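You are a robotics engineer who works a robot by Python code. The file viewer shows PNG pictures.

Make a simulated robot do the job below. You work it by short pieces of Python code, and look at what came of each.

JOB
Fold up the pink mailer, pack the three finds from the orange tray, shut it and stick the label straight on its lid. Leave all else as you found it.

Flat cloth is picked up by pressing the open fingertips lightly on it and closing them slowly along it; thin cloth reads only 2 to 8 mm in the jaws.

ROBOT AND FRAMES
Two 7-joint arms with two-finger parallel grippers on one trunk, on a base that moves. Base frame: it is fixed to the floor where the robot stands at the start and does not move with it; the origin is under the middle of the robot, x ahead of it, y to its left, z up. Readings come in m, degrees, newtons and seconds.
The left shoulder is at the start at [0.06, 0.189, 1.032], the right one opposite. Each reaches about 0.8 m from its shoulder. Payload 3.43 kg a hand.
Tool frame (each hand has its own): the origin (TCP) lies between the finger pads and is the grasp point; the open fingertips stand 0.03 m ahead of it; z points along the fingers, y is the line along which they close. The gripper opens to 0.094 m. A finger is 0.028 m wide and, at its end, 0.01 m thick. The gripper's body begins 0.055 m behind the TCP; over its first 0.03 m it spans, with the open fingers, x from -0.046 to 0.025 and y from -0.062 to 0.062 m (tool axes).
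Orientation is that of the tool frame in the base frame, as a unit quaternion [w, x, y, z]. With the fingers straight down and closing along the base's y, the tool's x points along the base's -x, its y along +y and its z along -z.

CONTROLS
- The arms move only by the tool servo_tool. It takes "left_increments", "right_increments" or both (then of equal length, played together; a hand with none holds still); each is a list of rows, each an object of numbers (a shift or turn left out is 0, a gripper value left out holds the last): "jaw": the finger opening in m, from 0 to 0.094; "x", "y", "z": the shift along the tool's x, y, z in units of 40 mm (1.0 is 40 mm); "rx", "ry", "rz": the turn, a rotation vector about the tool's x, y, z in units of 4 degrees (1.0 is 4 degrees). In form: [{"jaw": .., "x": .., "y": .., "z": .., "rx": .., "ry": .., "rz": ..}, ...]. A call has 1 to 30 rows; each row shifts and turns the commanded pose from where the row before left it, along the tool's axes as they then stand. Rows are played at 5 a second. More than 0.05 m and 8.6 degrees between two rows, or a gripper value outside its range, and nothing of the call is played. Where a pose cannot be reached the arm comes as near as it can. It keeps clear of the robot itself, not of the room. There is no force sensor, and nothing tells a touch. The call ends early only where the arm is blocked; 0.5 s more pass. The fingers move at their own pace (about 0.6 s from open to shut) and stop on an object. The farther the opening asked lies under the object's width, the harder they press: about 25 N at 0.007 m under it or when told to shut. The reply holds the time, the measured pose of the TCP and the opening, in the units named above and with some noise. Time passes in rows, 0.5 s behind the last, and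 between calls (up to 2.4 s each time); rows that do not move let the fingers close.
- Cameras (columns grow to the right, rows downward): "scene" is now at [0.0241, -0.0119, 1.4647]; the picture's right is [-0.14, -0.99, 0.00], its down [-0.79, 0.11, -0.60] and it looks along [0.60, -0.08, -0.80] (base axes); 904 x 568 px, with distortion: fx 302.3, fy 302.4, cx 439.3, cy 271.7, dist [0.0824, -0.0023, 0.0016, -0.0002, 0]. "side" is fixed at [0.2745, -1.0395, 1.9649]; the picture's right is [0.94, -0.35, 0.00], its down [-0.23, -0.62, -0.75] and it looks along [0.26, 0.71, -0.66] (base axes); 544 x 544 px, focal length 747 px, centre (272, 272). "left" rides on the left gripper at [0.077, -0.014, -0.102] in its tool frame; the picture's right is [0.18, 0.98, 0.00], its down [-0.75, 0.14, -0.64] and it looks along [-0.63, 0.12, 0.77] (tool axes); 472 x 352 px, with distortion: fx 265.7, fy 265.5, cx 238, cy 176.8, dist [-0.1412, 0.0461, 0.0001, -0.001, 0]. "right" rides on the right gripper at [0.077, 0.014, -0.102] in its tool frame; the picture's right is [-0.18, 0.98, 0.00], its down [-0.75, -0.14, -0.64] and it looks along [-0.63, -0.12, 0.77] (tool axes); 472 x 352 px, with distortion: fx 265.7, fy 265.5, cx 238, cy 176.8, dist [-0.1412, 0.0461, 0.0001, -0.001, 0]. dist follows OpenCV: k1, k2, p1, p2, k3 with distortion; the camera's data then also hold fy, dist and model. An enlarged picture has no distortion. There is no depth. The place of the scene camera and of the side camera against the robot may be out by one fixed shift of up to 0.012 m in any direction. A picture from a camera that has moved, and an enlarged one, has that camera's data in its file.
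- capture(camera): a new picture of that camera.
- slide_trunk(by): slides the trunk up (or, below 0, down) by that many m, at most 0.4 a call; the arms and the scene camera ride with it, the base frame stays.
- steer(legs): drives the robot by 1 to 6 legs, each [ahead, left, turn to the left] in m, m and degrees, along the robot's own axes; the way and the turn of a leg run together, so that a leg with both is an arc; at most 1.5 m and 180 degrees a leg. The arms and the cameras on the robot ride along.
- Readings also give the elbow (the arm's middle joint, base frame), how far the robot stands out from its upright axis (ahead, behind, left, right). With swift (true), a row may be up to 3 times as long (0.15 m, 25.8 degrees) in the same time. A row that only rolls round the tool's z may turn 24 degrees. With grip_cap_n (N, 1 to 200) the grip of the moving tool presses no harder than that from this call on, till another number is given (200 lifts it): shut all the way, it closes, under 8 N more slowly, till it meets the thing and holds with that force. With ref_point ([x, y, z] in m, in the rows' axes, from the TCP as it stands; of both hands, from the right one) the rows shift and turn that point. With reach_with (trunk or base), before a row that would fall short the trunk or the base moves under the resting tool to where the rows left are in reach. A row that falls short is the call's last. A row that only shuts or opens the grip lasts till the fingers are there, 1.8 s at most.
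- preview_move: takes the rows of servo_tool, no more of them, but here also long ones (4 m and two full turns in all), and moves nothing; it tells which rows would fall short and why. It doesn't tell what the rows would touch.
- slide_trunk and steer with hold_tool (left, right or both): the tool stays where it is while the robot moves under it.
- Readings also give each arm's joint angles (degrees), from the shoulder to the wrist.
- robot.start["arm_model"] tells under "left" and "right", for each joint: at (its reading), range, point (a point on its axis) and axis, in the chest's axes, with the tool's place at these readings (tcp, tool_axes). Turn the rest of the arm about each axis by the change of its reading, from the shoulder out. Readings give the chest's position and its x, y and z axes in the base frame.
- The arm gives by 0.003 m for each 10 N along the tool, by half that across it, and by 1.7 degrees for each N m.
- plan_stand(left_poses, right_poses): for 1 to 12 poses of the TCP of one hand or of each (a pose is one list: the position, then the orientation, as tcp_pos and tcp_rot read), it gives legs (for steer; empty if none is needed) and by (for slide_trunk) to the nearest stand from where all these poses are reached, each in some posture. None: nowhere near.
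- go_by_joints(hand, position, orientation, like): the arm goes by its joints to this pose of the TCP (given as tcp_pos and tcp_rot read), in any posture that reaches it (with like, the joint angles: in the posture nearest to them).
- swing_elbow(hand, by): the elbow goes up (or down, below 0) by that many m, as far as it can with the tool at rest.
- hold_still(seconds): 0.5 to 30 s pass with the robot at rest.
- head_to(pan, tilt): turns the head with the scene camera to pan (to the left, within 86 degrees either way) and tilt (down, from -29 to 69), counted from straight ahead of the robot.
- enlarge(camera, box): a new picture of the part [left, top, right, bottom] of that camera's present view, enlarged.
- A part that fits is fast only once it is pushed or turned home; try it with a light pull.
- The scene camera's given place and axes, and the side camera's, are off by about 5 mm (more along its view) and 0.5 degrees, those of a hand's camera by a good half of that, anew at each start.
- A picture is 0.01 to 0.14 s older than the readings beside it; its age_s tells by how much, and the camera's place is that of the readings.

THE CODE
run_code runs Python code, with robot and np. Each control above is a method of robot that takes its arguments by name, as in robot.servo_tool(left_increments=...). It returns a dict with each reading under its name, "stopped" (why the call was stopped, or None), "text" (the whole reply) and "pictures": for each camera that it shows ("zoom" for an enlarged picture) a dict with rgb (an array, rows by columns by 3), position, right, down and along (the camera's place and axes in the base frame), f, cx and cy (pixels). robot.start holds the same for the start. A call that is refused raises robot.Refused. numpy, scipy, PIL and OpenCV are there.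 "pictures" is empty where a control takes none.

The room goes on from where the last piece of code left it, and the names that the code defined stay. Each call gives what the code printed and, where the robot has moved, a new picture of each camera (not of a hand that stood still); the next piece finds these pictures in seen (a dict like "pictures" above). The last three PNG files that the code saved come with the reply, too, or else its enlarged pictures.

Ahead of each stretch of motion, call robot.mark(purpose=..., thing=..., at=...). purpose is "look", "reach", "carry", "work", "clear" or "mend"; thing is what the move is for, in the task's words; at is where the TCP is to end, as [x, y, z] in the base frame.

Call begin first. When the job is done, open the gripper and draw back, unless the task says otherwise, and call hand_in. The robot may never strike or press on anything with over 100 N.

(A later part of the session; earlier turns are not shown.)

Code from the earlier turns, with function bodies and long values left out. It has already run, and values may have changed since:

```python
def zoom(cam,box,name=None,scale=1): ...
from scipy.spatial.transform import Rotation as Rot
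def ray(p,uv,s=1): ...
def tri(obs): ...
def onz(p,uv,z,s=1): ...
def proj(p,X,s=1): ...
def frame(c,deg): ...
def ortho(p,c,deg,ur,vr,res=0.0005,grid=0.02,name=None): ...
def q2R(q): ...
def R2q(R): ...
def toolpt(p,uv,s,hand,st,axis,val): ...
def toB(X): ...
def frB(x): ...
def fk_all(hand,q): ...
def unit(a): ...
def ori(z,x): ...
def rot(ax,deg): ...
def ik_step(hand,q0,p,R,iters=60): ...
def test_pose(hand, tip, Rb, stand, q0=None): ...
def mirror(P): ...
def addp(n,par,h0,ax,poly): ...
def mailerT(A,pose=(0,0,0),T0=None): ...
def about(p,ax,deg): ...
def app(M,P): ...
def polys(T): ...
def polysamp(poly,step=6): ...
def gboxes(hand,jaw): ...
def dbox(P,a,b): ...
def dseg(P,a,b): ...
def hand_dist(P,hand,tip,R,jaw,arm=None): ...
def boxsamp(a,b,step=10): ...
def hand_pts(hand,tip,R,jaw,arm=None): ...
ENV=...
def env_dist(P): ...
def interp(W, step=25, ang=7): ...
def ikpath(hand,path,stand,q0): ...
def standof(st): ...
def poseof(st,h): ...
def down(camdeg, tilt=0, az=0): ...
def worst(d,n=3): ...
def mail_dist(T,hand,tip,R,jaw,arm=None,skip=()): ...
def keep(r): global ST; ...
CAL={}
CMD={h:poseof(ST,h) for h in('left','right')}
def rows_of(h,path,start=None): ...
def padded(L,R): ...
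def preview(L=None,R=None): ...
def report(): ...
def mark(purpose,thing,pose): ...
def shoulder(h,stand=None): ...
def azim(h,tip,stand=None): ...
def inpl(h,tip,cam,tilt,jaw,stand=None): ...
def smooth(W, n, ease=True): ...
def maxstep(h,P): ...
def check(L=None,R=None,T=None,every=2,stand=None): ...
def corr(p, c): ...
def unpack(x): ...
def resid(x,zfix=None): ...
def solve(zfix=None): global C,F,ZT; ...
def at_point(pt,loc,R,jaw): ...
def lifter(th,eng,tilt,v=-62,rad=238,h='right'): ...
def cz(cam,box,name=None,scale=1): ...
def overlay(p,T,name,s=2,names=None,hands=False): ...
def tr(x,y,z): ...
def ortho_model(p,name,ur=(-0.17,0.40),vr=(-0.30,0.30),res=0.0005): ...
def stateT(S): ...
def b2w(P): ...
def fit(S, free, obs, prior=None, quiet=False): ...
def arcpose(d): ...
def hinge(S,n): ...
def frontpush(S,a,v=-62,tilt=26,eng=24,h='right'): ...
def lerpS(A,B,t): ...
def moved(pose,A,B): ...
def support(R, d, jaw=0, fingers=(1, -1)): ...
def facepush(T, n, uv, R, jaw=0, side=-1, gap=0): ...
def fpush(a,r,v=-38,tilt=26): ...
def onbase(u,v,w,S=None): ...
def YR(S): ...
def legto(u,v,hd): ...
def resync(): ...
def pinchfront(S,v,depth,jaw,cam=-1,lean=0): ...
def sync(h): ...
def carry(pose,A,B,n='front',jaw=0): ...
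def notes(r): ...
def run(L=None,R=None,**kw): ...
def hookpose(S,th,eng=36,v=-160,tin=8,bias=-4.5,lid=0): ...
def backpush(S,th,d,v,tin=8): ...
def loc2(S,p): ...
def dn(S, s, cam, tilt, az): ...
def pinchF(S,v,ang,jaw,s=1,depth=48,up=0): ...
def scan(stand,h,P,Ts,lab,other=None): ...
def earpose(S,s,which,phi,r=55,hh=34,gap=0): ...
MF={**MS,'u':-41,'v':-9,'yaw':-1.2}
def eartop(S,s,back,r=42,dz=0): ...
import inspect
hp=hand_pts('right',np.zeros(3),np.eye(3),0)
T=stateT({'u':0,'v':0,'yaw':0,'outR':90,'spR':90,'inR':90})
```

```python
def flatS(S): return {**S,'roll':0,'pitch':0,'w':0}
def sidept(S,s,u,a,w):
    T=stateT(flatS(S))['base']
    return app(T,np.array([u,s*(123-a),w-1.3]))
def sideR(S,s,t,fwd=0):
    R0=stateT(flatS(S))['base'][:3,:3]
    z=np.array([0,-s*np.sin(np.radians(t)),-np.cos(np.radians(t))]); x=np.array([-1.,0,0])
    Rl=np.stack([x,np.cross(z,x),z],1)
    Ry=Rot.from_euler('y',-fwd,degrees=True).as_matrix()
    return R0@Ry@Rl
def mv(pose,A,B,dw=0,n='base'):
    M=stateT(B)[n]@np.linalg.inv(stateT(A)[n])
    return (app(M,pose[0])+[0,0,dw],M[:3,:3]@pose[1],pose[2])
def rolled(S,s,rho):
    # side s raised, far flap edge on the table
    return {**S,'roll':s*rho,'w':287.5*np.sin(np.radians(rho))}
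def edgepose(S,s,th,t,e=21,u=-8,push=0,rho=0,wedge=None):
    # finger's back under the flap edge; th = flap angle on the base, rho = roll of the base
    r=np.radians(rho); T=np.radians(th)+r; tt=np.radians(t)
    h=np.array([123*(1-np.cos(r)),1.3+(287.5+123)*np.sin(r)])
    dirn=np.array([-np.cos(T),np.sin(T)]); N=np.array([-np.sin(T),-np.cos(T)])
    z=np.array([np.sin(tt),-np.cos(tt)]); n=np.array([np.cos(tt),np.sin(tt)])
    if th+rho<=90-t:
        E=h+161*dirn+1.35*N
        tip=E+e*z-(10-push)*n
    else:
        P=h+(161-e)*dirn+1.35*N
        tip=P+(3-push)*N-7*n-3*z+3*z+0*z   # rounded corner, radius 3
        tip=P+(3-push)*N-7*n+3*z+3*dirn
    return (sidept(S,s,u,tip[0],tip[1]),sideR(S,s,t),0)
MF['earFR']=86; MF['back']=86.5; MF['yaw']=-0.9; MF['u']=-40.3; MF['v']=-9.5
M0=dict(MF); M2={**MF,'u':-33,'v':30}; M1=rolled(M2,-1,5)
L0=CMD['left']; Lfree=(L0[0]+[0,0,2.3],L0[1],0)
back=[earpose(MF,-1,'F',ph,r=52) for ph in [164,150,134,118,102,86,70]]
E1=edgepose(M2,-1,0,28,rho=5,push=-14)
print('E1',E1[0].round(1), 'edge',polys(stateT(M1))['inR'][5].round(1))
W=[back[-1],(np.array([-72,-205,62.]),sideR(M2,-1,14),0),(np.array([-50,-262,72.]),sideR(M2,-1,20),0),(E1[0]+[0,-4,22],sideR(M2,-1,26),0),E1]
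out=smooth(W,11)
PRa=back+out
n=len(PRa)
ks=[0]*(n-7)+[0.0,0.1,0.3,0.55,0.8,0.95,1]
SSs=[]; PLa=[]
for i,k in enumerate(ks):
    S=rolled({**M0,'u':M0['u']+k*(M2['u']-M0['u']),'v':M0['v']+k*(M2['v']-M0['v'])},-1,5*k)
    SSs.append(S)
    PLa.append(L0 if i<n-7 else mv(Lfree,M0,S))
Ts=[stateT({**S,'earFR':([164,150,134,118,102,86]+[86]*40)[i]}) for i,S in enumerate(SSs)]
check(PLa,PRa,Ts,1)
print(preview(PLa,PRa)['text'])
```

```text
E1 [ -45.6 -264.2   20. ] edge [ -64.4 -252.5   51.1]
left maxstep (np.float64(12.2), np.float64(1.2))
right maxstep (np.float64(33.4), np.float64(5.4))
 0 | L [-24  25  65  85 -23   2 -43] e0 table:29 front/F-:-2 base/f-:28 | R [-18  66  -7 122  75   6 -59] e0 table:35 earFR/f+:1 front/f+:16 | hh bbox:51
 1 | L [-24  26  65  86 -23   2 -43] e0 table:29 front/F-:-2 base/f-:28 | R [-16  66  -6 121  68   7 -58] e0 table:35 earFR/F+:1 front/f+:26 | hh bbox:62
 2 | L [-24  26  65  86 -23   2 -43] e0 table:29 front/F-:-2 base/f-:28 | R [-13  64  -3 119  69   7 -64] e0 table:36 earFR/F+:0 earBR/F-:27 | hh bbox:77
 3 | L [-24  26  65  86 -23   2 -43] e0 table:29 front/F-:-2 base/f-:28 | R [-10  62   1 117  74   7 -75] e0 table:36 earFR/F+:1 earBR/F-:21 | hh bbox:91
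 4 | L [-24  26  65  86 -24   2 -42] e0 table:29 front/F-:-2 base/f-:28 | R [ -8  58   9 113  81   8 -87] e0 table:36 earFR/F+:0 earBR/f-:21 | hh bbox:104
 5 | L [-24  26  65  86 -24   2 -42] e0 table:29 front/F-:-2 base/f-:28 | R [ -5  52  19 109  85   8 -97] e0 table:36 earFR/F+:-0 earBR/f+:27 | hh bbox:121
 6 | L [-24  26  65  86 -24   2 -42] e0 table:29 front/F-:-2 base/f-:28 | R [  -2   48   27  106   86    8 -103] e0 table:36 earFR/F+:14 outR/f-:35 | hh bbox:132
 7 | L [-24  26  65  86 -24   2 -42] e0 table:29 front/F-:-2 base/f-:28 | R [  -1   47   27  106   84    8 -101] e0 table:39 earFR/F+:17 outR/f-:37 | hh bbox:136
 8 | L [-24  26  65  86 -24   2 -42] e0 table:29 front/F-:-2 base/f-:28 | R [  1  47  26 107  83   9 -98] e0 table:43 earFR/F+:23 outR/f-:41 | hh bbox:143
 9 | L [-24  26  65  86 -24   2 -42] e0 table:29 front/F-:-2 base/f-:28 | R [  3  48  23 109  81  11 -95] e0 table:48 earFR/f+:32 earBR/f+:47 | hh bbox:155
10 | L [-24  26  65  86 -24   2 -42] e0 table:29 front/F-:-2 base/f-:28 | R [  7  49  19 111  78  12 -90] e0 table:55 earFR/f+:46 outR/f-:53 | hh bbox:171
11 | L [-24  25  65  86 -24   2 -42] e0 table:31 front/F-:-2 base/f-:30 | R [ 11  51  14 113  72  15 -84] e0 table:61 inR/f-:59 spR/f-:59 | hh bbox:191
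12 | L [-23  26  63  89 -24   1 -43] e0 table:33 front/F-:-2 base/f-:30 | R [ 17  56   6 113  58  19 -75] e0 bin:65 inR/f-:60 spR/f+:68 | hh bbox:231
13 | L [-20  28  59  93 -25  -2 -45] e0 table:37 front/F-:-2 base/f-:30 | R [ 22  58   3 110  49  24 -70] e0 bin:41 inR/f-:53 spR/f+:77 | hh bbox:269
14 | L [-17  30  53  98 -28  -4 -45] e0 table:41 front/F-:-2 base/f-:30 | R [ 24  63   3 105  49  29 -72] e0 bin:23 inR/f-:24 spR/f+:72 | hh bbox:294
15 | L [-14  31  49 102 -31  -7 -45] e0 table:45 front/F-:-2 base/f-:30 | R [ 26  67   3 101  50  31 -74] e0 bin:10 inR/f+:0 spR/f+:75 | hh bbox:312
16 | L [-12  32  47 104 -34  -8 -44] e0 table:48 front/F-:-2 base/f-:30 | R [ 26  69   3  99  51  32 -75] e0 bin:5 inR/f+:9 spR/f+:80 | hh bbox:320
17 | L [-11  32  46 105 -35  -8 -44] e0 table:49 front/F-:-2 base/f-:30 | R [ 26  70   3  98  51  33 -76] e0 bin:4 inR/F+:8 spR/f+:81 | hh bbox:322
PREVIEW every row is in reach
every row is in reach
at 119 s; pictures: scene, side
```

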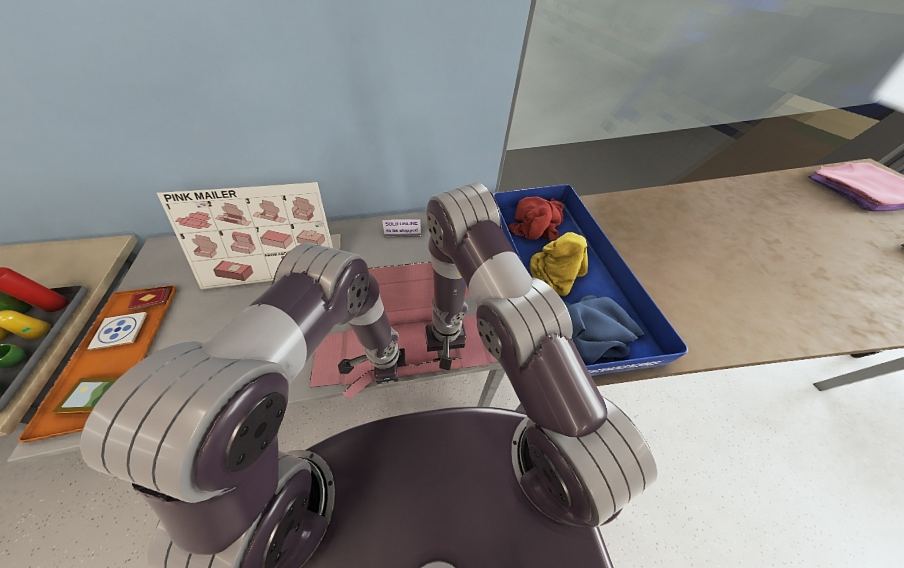

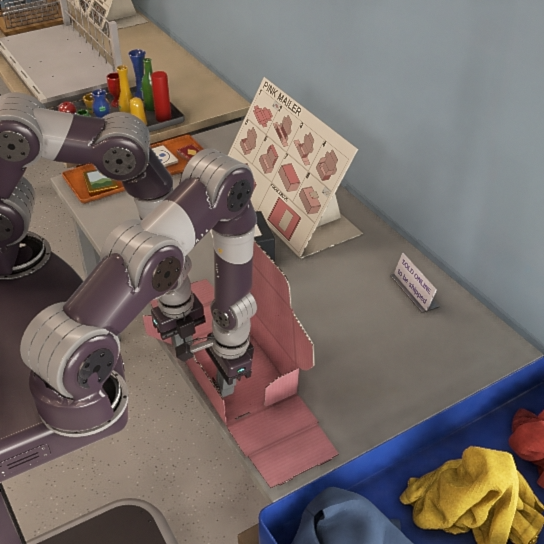

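```python
M2={**MF,'u':-33,'v':55}; M1=rolled(M2,-1,5)
back=[earpose(MF,-1,'F',ph,r=52) for ph in [164,150,134,118,102,86]]
E1=edgepose(M2,-1,0,26,rho=5,push=-15)
print('E1',E1[0].round(1), 'edge',polys(stateT(M1))['inR'][5].round(1))
W=[back[-1],(np.array([-70,-180,52.]),sideR(M2,-1,12),0),(np.array([-52,-238,66.]),sideR(M2,-1,18),0),(E1[0]+[0,-12,22],sideR(M2,-1,23),0),E1]
out=smooth(W,11)
PRa=back+out
n=len(PRa)
kv=[0]*6+[0.0,0.06,0.2,0.38,0.58,0.76,0.9,0.98,1,1,1]
kr=[0]*6+[0.0,0.03,0.06,0.1,0.17,0.3,0.5,0.72,0.9,1,1]
SSs=[]; PLa=[]
for i,(k,q) in enumerate(zip(kv,kr)):
    S=rolled({**M0,'u':M0['u']+k*(M2['u']-M0['u']),'v':M0['v']+k*(M2['v']-M0['v'])},-1,5*q)
    SSs.append(S)
    PLa.append(L0 if i<6 else mv(Lfree,M0,S))
Ts=[stateT({**S,'earFR':([164,150,134,118,102,86]+[86]*40)[i]}) for i,S in enumerate(SSs)]
check(PLa,PRa,Ts,1)
r=robot.preview_move(left_increments=rows_of('left',PLa),right_increments=rows_of('right',PRa)); print(r['text'])
```

```text
E1 [ -45.7 -241.1   19.9] edge [ -64.4 -227.5   51.1]
left maxstep (np.float64(13.4), np.float64(1.1))
right maxstep (np.float64(30.4), np.float64(5.1))
 0 | L [-24  25  65  85 -23   2 -43] e0 table:29 front/F-:-2 base/f-:28 | R [-18  66  -7 122  75   6 -59] e0 table:35 earFR/f+:1 front/f+:16 | hh bbox:51
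 1 | L [-24  26  65  86 -23   2 -43] e0 table:29 front/F-:-2 base/f-:28 | R [-16  66  -6 121  68   7 -58] e0 table:35 earFR/F+:1 front/f+:26 | hh bbox:62
 2 | L [-24  26  65  86 -23   2 -43] e0 table:29 front/F-:-2 base/f-:28 | R [-13  64  -3 119  69   7 -64] e0 table:36 earFR/F+:0 earBR/F-:27 | hh bbox:77
 3 | L [-24  26  65  86 -23   2 -43] e0 table:29 front/F-:-2 base/f-:28 | R [-10  62   1 117  74   7 -75] e0 table:36 earFR/F+:1 earBR/F-:21 | hh bbox:91
 4 | L [-24  26  65  86 -24   2 -42] e0 table:29 front/F-:-2 base/f-:28 | R [ -8  58   9 113  81   8 -87] e0 table:36 earFR/F+:0 earBR/f-:21 | hh bbox:104
 5 | L [-24  26  65  86 -24   2 -42] e0 table:29 front/F-:-2 base/f-:28 | R [ -5  52  19 109  85   8 -97] e0 table:36 earFR/F+:-0 earBR/f+:27 | hh bbox:121
 6 | L [-24  25  65  86 -24   2 -42] e0 table:31 front/F-:-2 base/f-:30 | R [ -4  52  19 109  85   8 -95] e0 table:38 earFR/F+:2 earBR/f+:28 | hh bbox:124
 7 | L [-23  25  64  87 -24   2 -43] e0 table:32 front/F-:-2 base/f-:30 | R [ -3  51  20 109  84   9 -94] e0 table:40 earFR/F+:10 earBR/f+:30 | hh bbox:133
 8 | L [-21  25  65  88 -25   1 -44] e0 table:32 front/F-:-2 base/f-:30 | R [ -1  51  20 109  84  10 -92] e0 table:43 earFR/F+:28 outR/f-:39 | hh bbox:151
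 9 | L [-19  24  65  88 -26   0 -45] e0 table:33 front/F-:-2 base/f-:30 | R [  2  50  19 110  83  11 -89] e0 table:47 spR/f-:42 outR/f-:42 | hh bbox:176
10 | L [-16  24  64  90 -28  -1 -47] e0 table:34 front/F-:-2 base/f-:30 | R [  7  52  15 112  78  13 -86] e0 table:53 inR/f-:44 spR/f+:48 | hh bbox:210
11 | L [-12  25  62  92 -29  -2 -48] e0 table:37 front/F-:-2 base/f-:30 | R [ 13  55   7 114  65  17 -78] e0 table:60 inR/f-:44 spR/f+:66 | hh bbox:255
12 | L [ -9  27  58  96 -32  -4 -49] e0 table:40 front/F-:-2 base/f-:30 | R [ 18  58   4 112  56  21 -73] e0 bin:62 inR/f-:38 spR/f+:85 | hh bbox:292
13 | L [ -7  29  54 100 -34  -6 -48] e0 table:44 front/F-:-2 base/f-:30 | R [ 21  63   3 107  53  25 -74] e0 bin:38 inR/f+:19 spR/f+:92 | hh bbox:318
14 | L [ -6  30  50 103 -37  -7 -47] e0 table:47 front/F-:-2 base/f-:30 | R [ 22  66   4 104  54  27 -76] e0 bin:29 inR/f+:14 spR/f+:91 | hh bbox:325
15 | L [ -6  31  49 104 -38  -8 -47] e0 table:49 front/F-:-2 base/f-:30 | R [ 22  67   4 102  56  28 -77] e0 table:22 inR/F+:14 spR/f+:87 | hh bbox:324
16 | L [ -6  31  49 104 -38  -8 -47] e0 table:49 front/F-:-2 base/f-:30 | R [ 22  69   5 101  57  29 -79] e0 table:16 inR/F+:9 spR/f+:83 | hh bbox:320
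every row is in reach
at 119 s; pictures: scene, side
```

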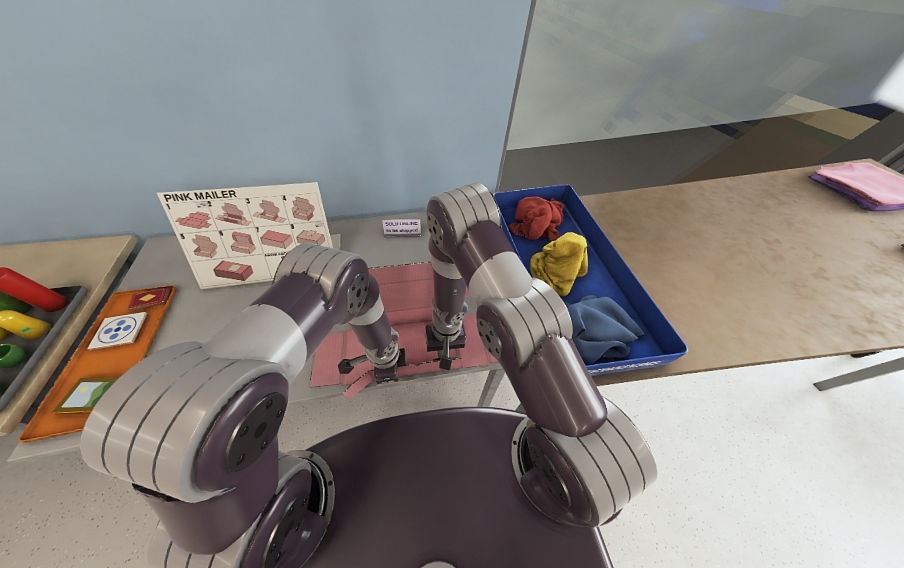

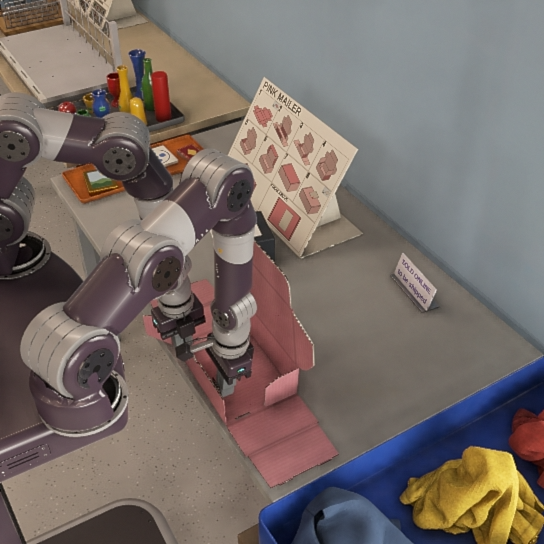

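```python
mark('reach','right side wall of the pink mailer',PRa[-1])
run(PLa,PRa)
a=cz('side',[170,250,400,500],'s.png',2)
b=cz('scene',[330,240,530,400],'c.png',1.3)
overlay(a,stateT(M1),'s.png',2)
overlay(b,stateT(M1),'c.png',1.3)
rr=cz('right',[0,0,472,352],'r.png',2)
```

```text
left tip [-112.3  128.1   50.8] err [-0.7  0.2  0.3] rot [ 0.2  0.1 -0. ] jaw 7.3 q [-5.5, 28.8, 53.5, 100.9, -38.2, -7.4, -46.2]
right tip [ -47.2 -240.4   22.2] err [-1.5  0.7  2.2] rot [0.1 0.1 0.1] jaw 0.0 q [21.9, 76.2, -9.2, 108.4, 59.4, 28.3, -81.0]
t 124.1 stand [-441.4   -7.7  431.5   -1.5] stopped None
at 124 s; pictures: scene, right, left, side, s.png, c.png, r.png
```

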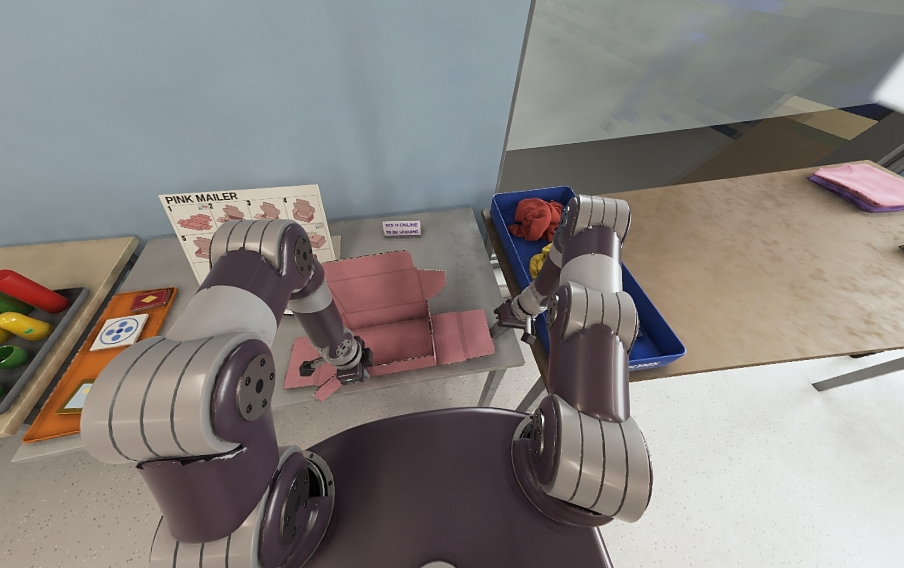

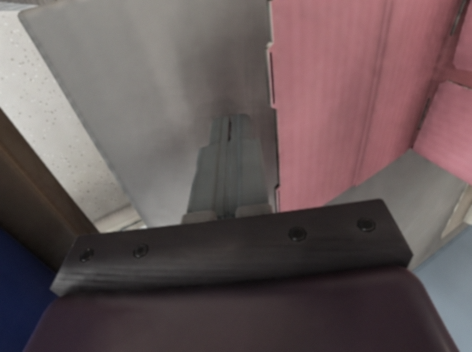

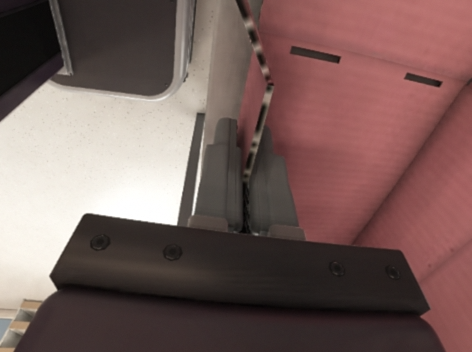

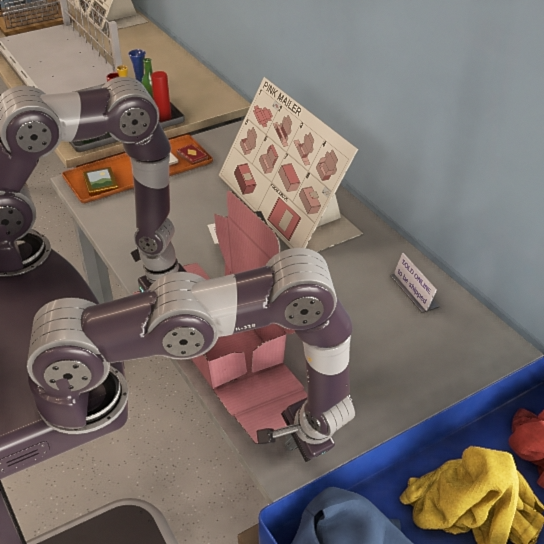

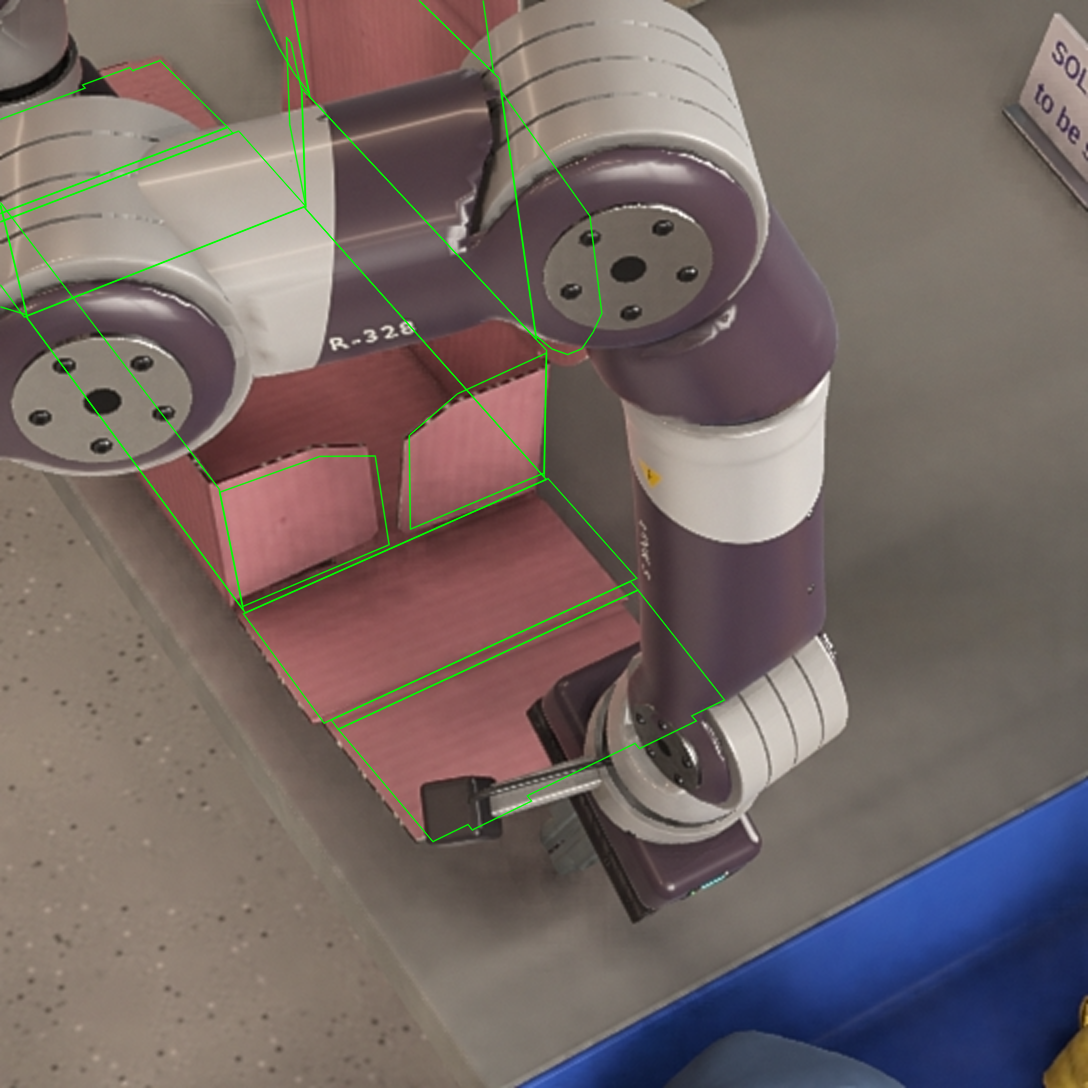

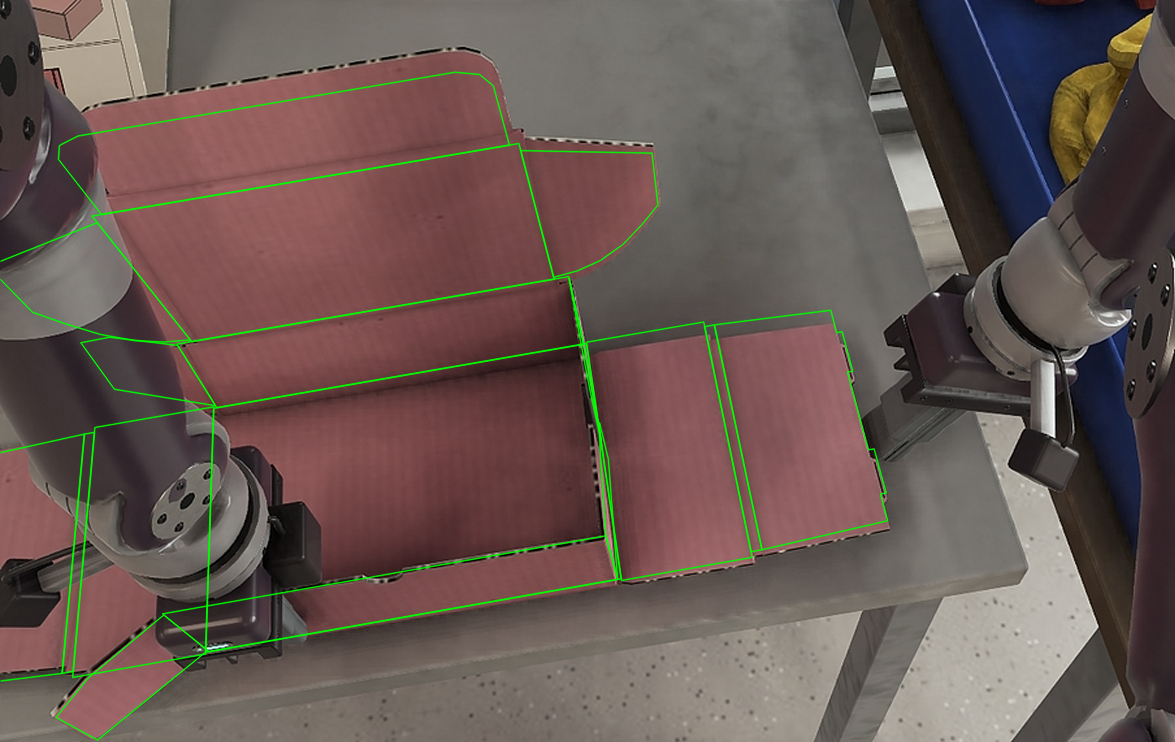

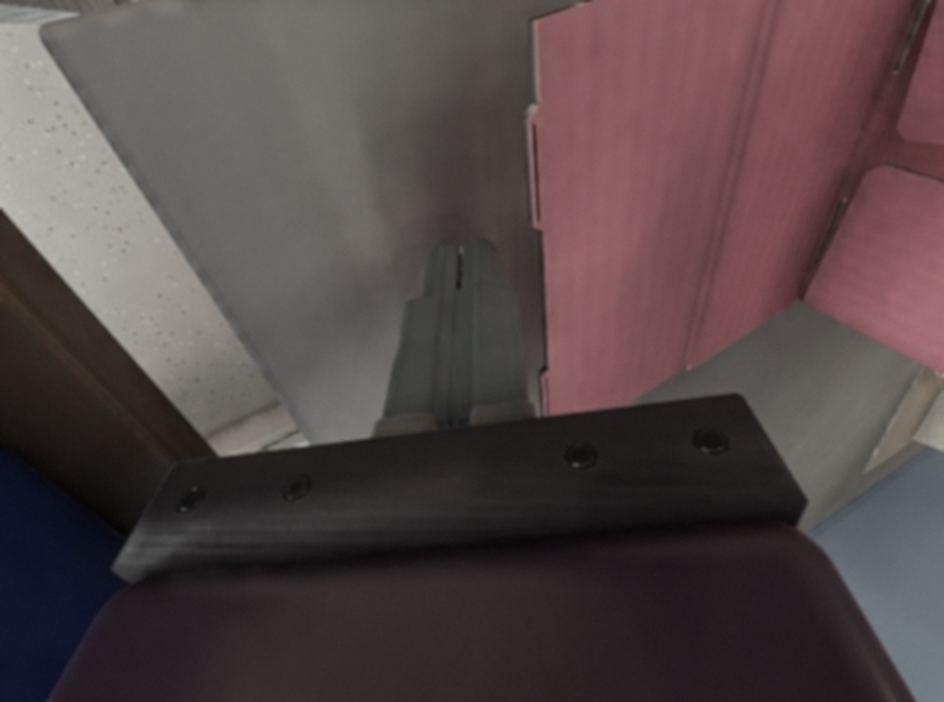

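```python
obs=[(rr,2,[('inR',-73,-284,537,22),('inR',-56,-284,540,106),('inR',-27,-284,543,229),('inR',27,-284,547,372),('outR',80.5,-123,803,300)]),
(b,1.3,[('inR',-73,-284,889,526),('inR',73,-284,832,324),('outR',80.5,-201,703,335),('outR',-80.5,-201,752,563),('base',-79.5,-123,619,582),('flap',311,-107,511,131),('wingR',280,-180.5,653,145),('back',156.5,-121,571,280),('front',-157,-121,604,538)]),
(a,2,[('inR',-73,-284,421,841),('outR',-80.5,-201,316,721),('base',-79.5,-123,238,606),('outR',80.5,-123,535,492),('front',-157,-121,217,484),('back',156.5,-121,546,367),('earFR',-139,-194.5,366,447),('earBR',139,-194.5,406,440),('earBR',82,-194.5,400,533),('earFR',-82,-194.5,378,535)])]
MM=fit(M1,['u','v','w','yaw','roll','pitch','back','lid','front','earFR','earBR'],obs)
P_=polys(stateT(MM))
print(P_['inR'].round(1)[[1,5,6,10]]); print(P_['inL'].round(1)[[1,10]])
print(polys(stateT(M1))['inR'].round(1)[[1,5,6,10]])
```

```text
{'u': -36.5, 'v': 55.5, 'yaw': -1.4, 'pitch': 4.3, 'back': 87.6, 'w': 18.1, 'lid': 5.3, 'front': 83.7, 'outR': 0.0, 'earFR': 89.2, 'earFL': -32.3, 'earBR': 89.9, 'wingR': 0.0, 'earBL': -20.9, 'wingL': 0.0, 'roll': -4.3} 
 res [-1 -2  0  5  2 -2  4 -4 -2  0 -1  0 -1 -2  1 -2  0 -2  1  0  2  0  0  0  0  4  1 -3  2  0 -1 -1 -1  2  6  1 -2  0  1 -2 -1  1  0 -1  0  1 -1  1]
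[[-114.3 -225.9   52. ]
 [ -68.5 -227.    48.6]
 [ -14.6 -228.3   44.5]
 [  31.2 -229.4   41.1]]
[[-103.7  340.4    9.5]
 [  41.8  336.9   -1.4]]
[[-110.4 -226.7   51.1]
 [ -64.4 -227.5   51.1]
 [ -10.4 -228.3   51.1]
 [  35.5 -229.    51.1]]
at 124 s; pictures: none, as the robot has not moved
```

```python
M2R={**M2,'yaw':-1.3,'u':-34,'v':55.3,'back':87.5,'lid':5.5,'earFR':89,'earBR':90}
seq=[(4.55,0,-7,5),(4.55,0,0.5,5),(3.6,4.5,1,4),(2.3,10,1,2.6),(1.0,16,1,1.2),(0,23,1,0),(0,30,1,-1),(0,38,1,-1),(0,46,1,-1),(0,53,1,-1),(0,58,1,-1)]
PRb=[];PLb=[];Ts=[]
for rho,th,pu,lr in seq:
    PRb.append(edgepose(M2R,-1,th,26,rho=rho,push=pu,u=-6))
    PLb.append(mv(Lfree,M0,rolled(M2,-1,max(lr,0)),dw=(-3.0 if lr<0 else (-1.5 if lr==0 else 0))))
    Ts.append(stateT({**rolled(M2R,-1,rho),'outR':th}))
check(PLb,PRb,Ts,2)
print(robot.preview_move(left_increments=rows_of('left',PLb),right_increments=rows_of('right',PRb))['text'])
mark('work','right side wall of the pink mailer',edgepose(M2R,-1,90,15))
run(PLb,PRb)
a=cz('side',[170,250,400,500],'s.png',2)
b=cz('scene',[330,240,530,400],'c.png',1.3)
overlay(a,Ts[-1],'s.png',2)
overlay(b,Ts[-1],'c.png',1.3)
rr=cz('right',[0,0,472,352],'r.png',2)
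```

```text
left maxstep (np.float64(6.2), np.float64(1.4))
right maxstep (np.float64(22.5), np.float64(0.4))
 0 | L [ -5  30  52 101 -39  -8 -46] e0 table:49 front/F-:-3 base/f-:32 | R [ 21  75  -7 108  62  27 -83] e0 table:15 inR/F+:4 spR/f+:75 | hh bbox:313
 2 | L [ -6  29  56  98 -36  -6 -47] e0 table:45 front/F-:-3 base/f-:32 | R [ 20  73  -4 108  64  27 -83] e0 table:21 inR/f+:-0 spR/f+:66 | hh bbox:302
 4 | L [ -9  24  66  89 -30  -2 -50] e0 table:36 front/F-:-3 base/f-:31 | R [ 19  71  -2 108  64  27 -83] e0 table:27 inR/f+:-0 spR/f+:64 | hh bbox:290
 6 | L [-10  22  72  83 -29   1 -51] e0 table:28 front/F-:-2 base/f-:27 | R [ 17  65  -1 111  65  28 -81] e0 table:53 inR/f+:0 spR/f+:60 | hh bbox:274
 8 | L [-10  22  72  83 -29   1 -50] e0 table:28 front/F-:-2 base/f-:27 | R [ 12  58   0 116  66  28 -78] e0 table:89 inR/f+:0 spR/f+:57 | hh bbox:248
10 | L [-10  22  72  83 -29   1 -50] e0 table:28 front/F-:-2 base/f-:27 | R [  8  54   1 118  68  28 -75] e0 table:110 inR/f+:0 spR/f+:56 | hh wrist:225
every row is in reach
left tip [-112.9  125.1   32.1] err [-1.2 -0.5  3.5] rot [-0.2 -0.1  0.3] jaw 7.3 q [-10.3, 21.5, 71.9, 84.2, -29.2, 0.4, -50.1]
right tip [ -45.8 -152.1  115. ] err [-1.1  0.7  0.7] rot [ 0.   0.2 -0.2] jaw 0.0 q [8.1, 57.9, -8.0, 123.4, 68.9, 27.6, -75.5]
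t 126.6 stand [-442.3   -7.1  432.8   -1.5] stopped None
at 127 s; pictures: scene, right, left, side, s.png, c.png, r.png
```

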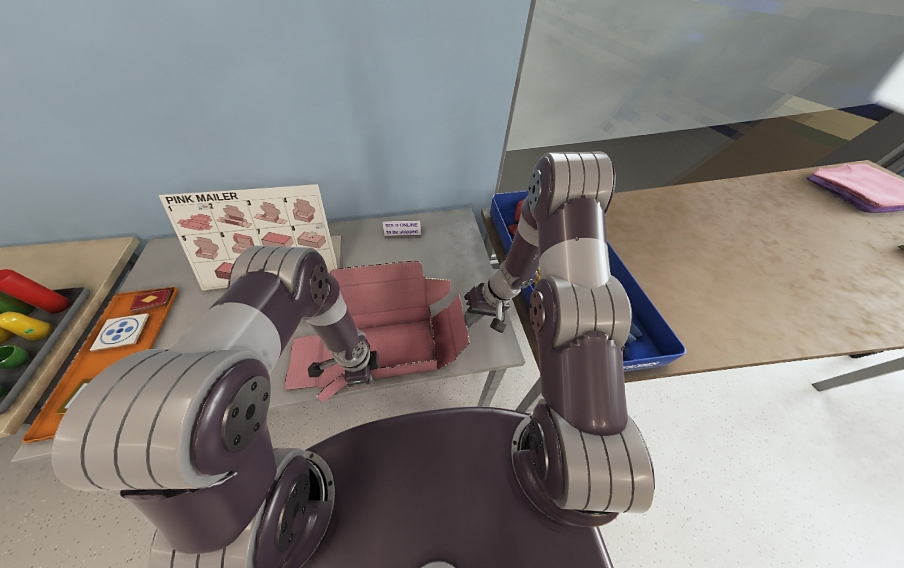

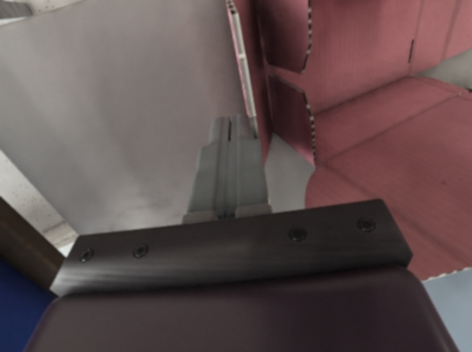

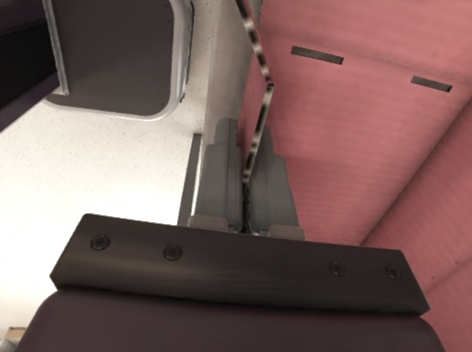

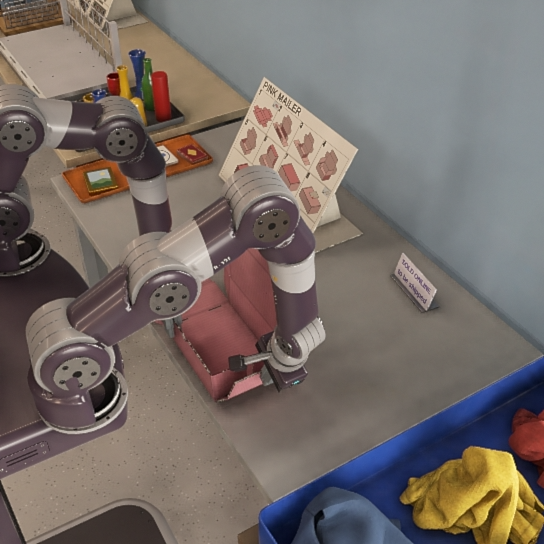

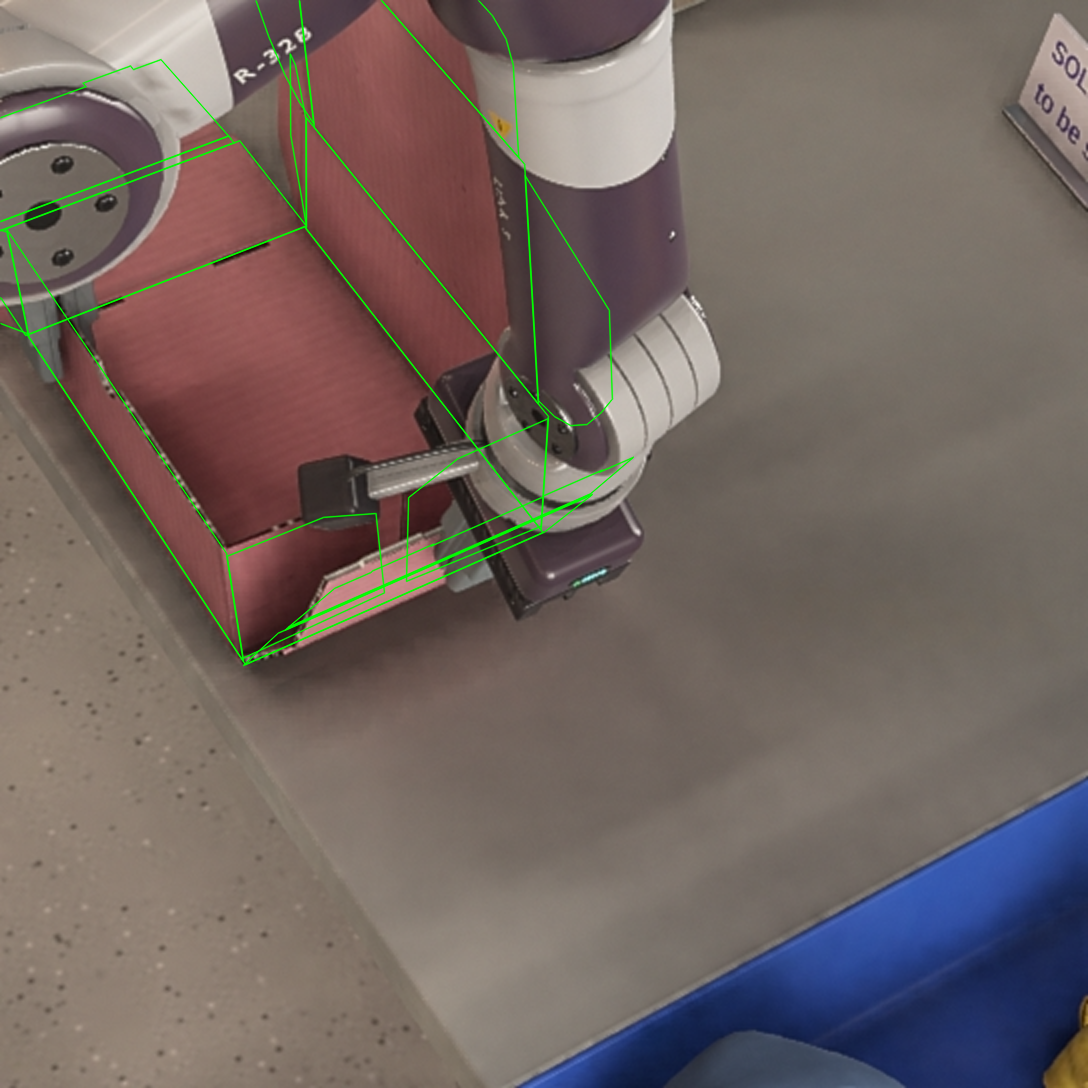

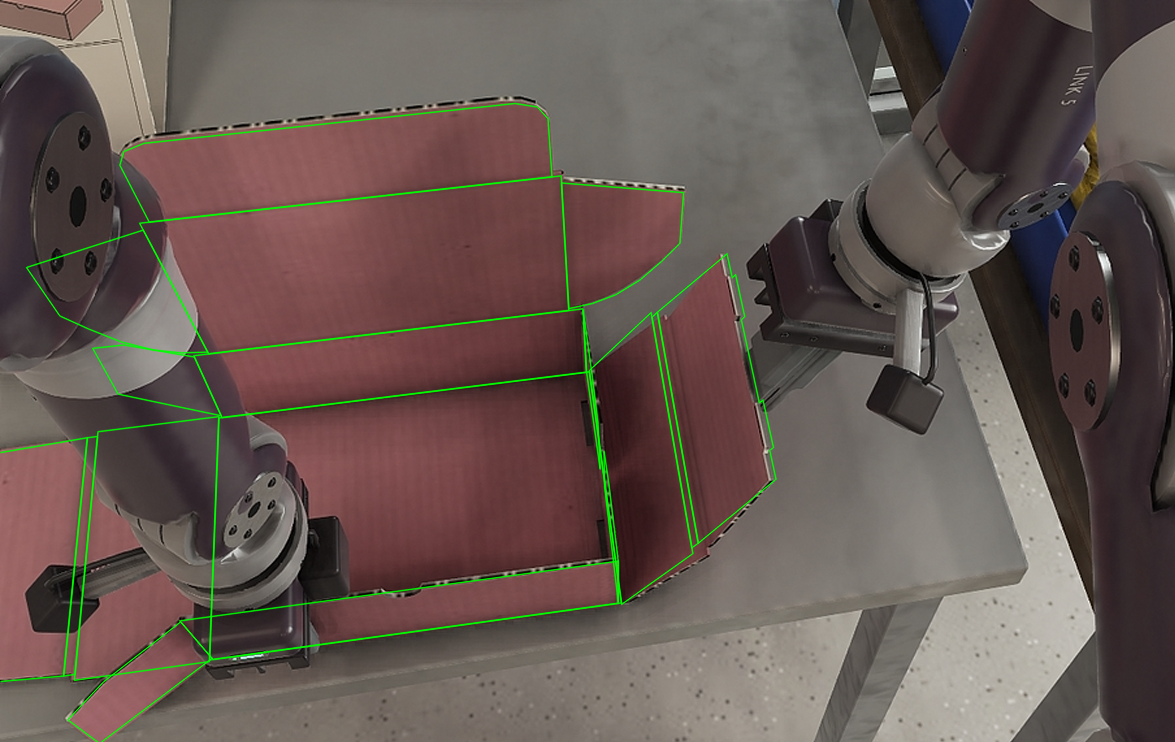

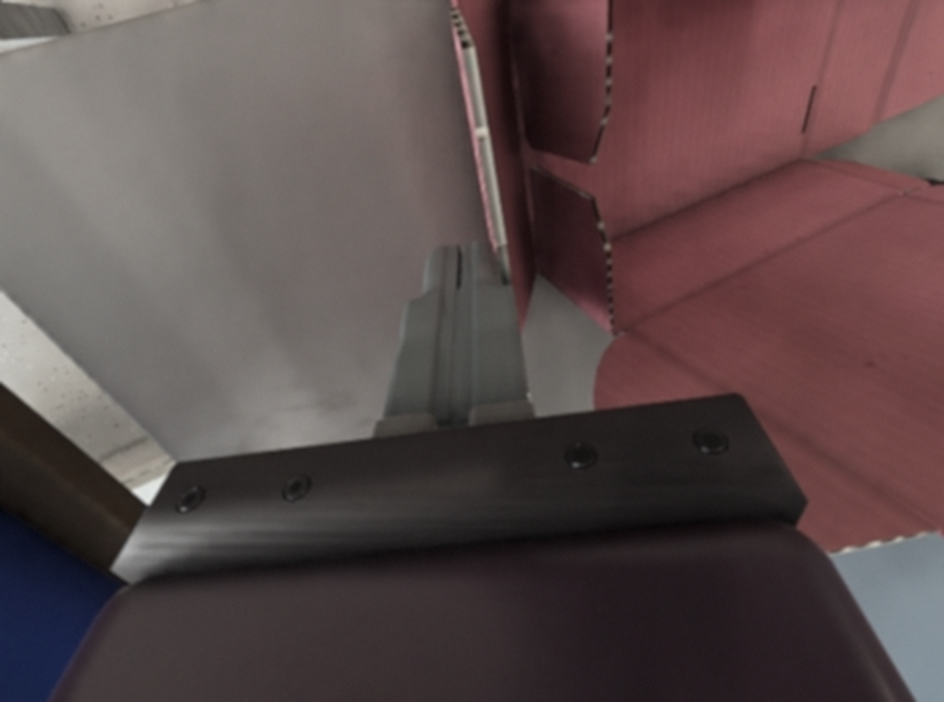

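```python
obs=[(b,1.3,[('inR',-73,-284,771,480),('inR',73,-284,724,257),('inR',77,-207.5,666,319),('outR',-80.5,-201,706,555),('base',-79.5,-123,622,603),('flap',311,-107,552,174),('wingR',280,-180.5,684,188),('back',156.5,-121,584,310),('front',-157,-121,614,563)]),
(a,2,[('inR',-73,-284,324,580),('inR',-77,-207.5,298,643),('base',-79.5,-123,246,662),('front',-157,-121,226,548)]),
(rr,2,[('inR',-73,-284,470,42),('inR',-56,-284,481,132),('outR',80.5,-123,537,275),('back',156.5,-121,616,333),('earBR',139,-194.5,592,196),('earFR',-139,-194.5,594,160)])]
MM=fit({**M2R,'outR':50,'spR':10,'inR':10},['u','v','yaw','back','lid','front','earFR','earBR','outR','spR'],obs)
overlay(rr,stateT(MM),'r.png',2)
P_=polys(stateT(MM)); Ti=np.linalg.inv(stateT(MM)['base'])
print(app(Ti,P_['wingR']).round(1))
print(app(Ti,P_['inR']).round(1)[[0,1]], app(Ti,poseof(ST,'right')[0]))
```

```text
{'u': -33.1, 'v': 55.7, 'yaw': -1.8, 'pitch': 0.0, 'back': 87.2, 'w': 0.0, 'lid': 4.7, 'front': 87.1, 'outR': 50.9, 'earFR': 90.5, 'earFL': -32.3, 'earBR': 89.9, 'wingR': 0.0, 'earBL': -20.9, 'wingL': 0.0, 'spR': 5.9, 'inR': 10.0} 
 res [-3  1 -2 -2  2 -4 -3  1 -3 -1 -1 -1 -1  2 -1 -1  2 -3  4  1 -4  2 -2 -1  0  3 -1  3  1 -3 -2  0 -7 -2  0  0 -1 -3]
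[[  83.1 -112.    79.4]
 [  83.  -127.    82.4]
 [  82.8 -142.    90.4]
 [  82.3 -157.   105.4]
 [  81.6 -170.   125.4]
 [  81.  -180.5  144.4]
 [  79.1 -180.5  200.3]
 [  78.3 -112.   224.3]]
[[ -77.  -175.7   66. ]
 [ -73.  -205.7  136.4]] [  -6.3648 -208.1743  113.7356]
at 127 s; pictures: r.png
```

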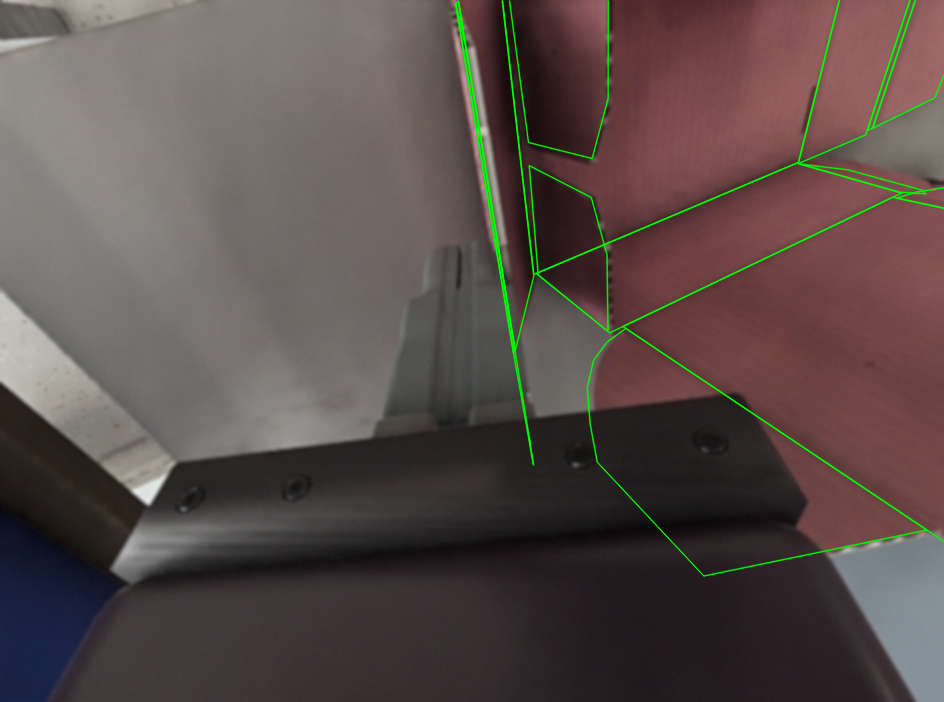

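```python
def rollpose(S,s,th,al,d,t,J=None,gap=0,u=-6,dw=0,verbose=False):
    T=np.radians(th); A=np.radians(al); tt=np.radians(t)
    dv=lambda x:np.array([-np.cos(x),np.sin(x)])
    p=np.array([0,1.3])+78*dv(T)+6.5*dv(T+A/2)
    N=np.array([-np.sin(T+A),-np.cos(T+A)])
    z=np.array([np.sin(tt),-np.cos(tt)]); n=np.array([np.cos(tt),np.sin(tt)])
    c=p+d*dv(T+A)+5.35*N+4*z
    if J is None:
        J=(c[0]+1.35+gap)/n[0]-5
    tip=c-(5+J/2)*n
    if verbose: print('th',th,'al',al,'c',c.round(1),'J',round(J,1),'outer corner',(c-(J+5)*n).round(1))
    return (sidept(S,s,u,tip[0],tip[1]+dw),sideR(S,s,t),max(0,J))
def rollS(S,s,th,al):
    k='L' if s>0 else 'R'
    return {**S,'out'+k:th,'sp'+k:al/2,'in'+k:al/2}
M3={**MM,'yaw':-1.6,'u':-33.5,'v':55.6}
seq=[(57,18,58,26,4),(64,21,55,27,14),(72,24,51,28,27),(80,27,48,29,41),(86,31,46,30,53),(90,38,46,30,61),(90.5,48,46,30,64),(90.5,56,47,30,64)]
PRc=[rollpose(M3,-1,*q,verbose=True) for q in seq]
Ts=[stateT(rollS(M3,-1,q[0],q[1])) for q in seq]
check(None,PRc,Ts,1)
print(robot.preview_move(right_increments=rows_of('right',PRc))['text'])
```

```text
th 57 al 18 c [-63.6 123.7] J 4 outer corner [-71.6 119.8]
th 64 al 21 c [-44.2 128.4] J 14 outer corner [-61.2 119.8]
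th 72 al 24 c [-22.9 129.7] J 27 outer corner [-51.1 114.7]
th 80 al 27 c [ -2.3 128.6] J 41 outer corner [-42.5 106.3]
th 86 al 31 c [ 14.  125.4] J 53 outer corner [-36.3  96.4]
th 90 al 38 c [ 28.2 121.5] J 61 outer corner [-28.9  88.5]
th 90.5 al 48 c [ 36.3 116.2] J 64 outer corner [-23.5  81.7]
th 90.5 al 56 c [ 42.  111.9] J 64 outer corner [-17.7  77.4]
right maxstep (np.float64(17.1), np.float64(1.0))
 0 | L front/F-:-2 base/f-:27 | R [  6  56  -5 123  71  27 -75] e0 table:115 inR/f+:-0 wingR/bbox:53 | hh bbox:207
 1 | L front/F-:-2 base/f-:27 | R [  4  55  -3 122  73  28 -75] e0 table:115 inR/f+:0 wingR/bbox:47 | hh bbox:189
 2 | L front/F-:-2 base/f-:27 | R [  2  55  -1 121  77  29 -77] e0 table:110 inR/f+:-0 wingR/bbox:42 | hh bbox:168
 3 | L front/F-:-2 base/f-:27 | R [  0  55   0 119  80  30 -78] e0 table:101 inR/f+:0 spR/f-:37 | hh bbox:148
 4 | L front/F-:-2 base/f-:27 | R [ -1  56   2 118  83  30 -80] e0 table:91 inR/f+:1 spR/f-:34 | hh bbox:132
 5 | L front/F-:-2 base/f-:27 | R [ -3  56   3 116  85  30 -81] e0 table:84 inR/f+:1 spR/f-:30 | hh bbox:119
 6 | L front/F-:-2 base/f-:27 | R [ -4  57   4 115  87  30 -82] e0 table:77 inR/f+:0 spR/f-:24 | hh bbox:111
 7 | L front/F-:-2 base/f-:27 | R [ -5  57   5 114  88  30 -82] e0 table:72 inR/f+:1 spR/f-:19 | hh bbox:106
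every row is in reach
at 127 s; pictures: scene, side
```

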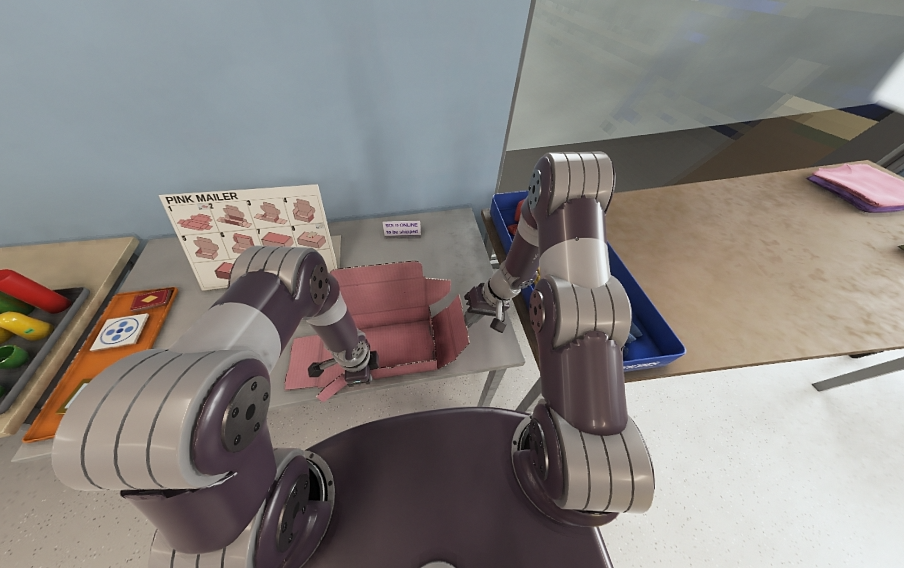

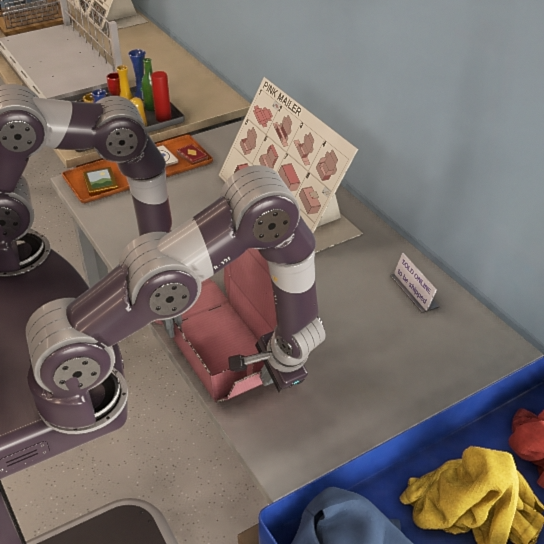

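```python
run(None,PRc)
a=cz('side',[170,250,400,500],'s.png',2)
b=cz('scene',[330,240,530,400],'c.png',1.3)
rr=cz('right',[0,0,472,352],'r.png',2)
overlay(a,Ts[-1],'s.png',2)
overlay(b,Ts[-1],'c.png',1.3)
overlay(rr,Ts[-1],'r.png',2,names=['outR','spR','inR','base'])
```

```text
left tip [-112.7  125.    32. ] err [-1.  -0.5  3.4] rot [-0.2 -0.1  0.5] jaw 7.3 q [-10.3, 21.5, 71.8, 84.2, -29.1, 0.4, -50.0]
right tip [-43.9 -56.9  96.5] err [-1.3  0.3  3.1] rot [ 0.4  0.1 -0.4] jaw 63.2 q [-5.2, 61.0, -4.2, 119.8, 89.7, 30.1, -83.3]
t 128.7 stand [-442.2   -7.2  432.8   -1.5] stopped None
at 129 s; pictures: scene, right, side, s.png, c.png, r.png
```

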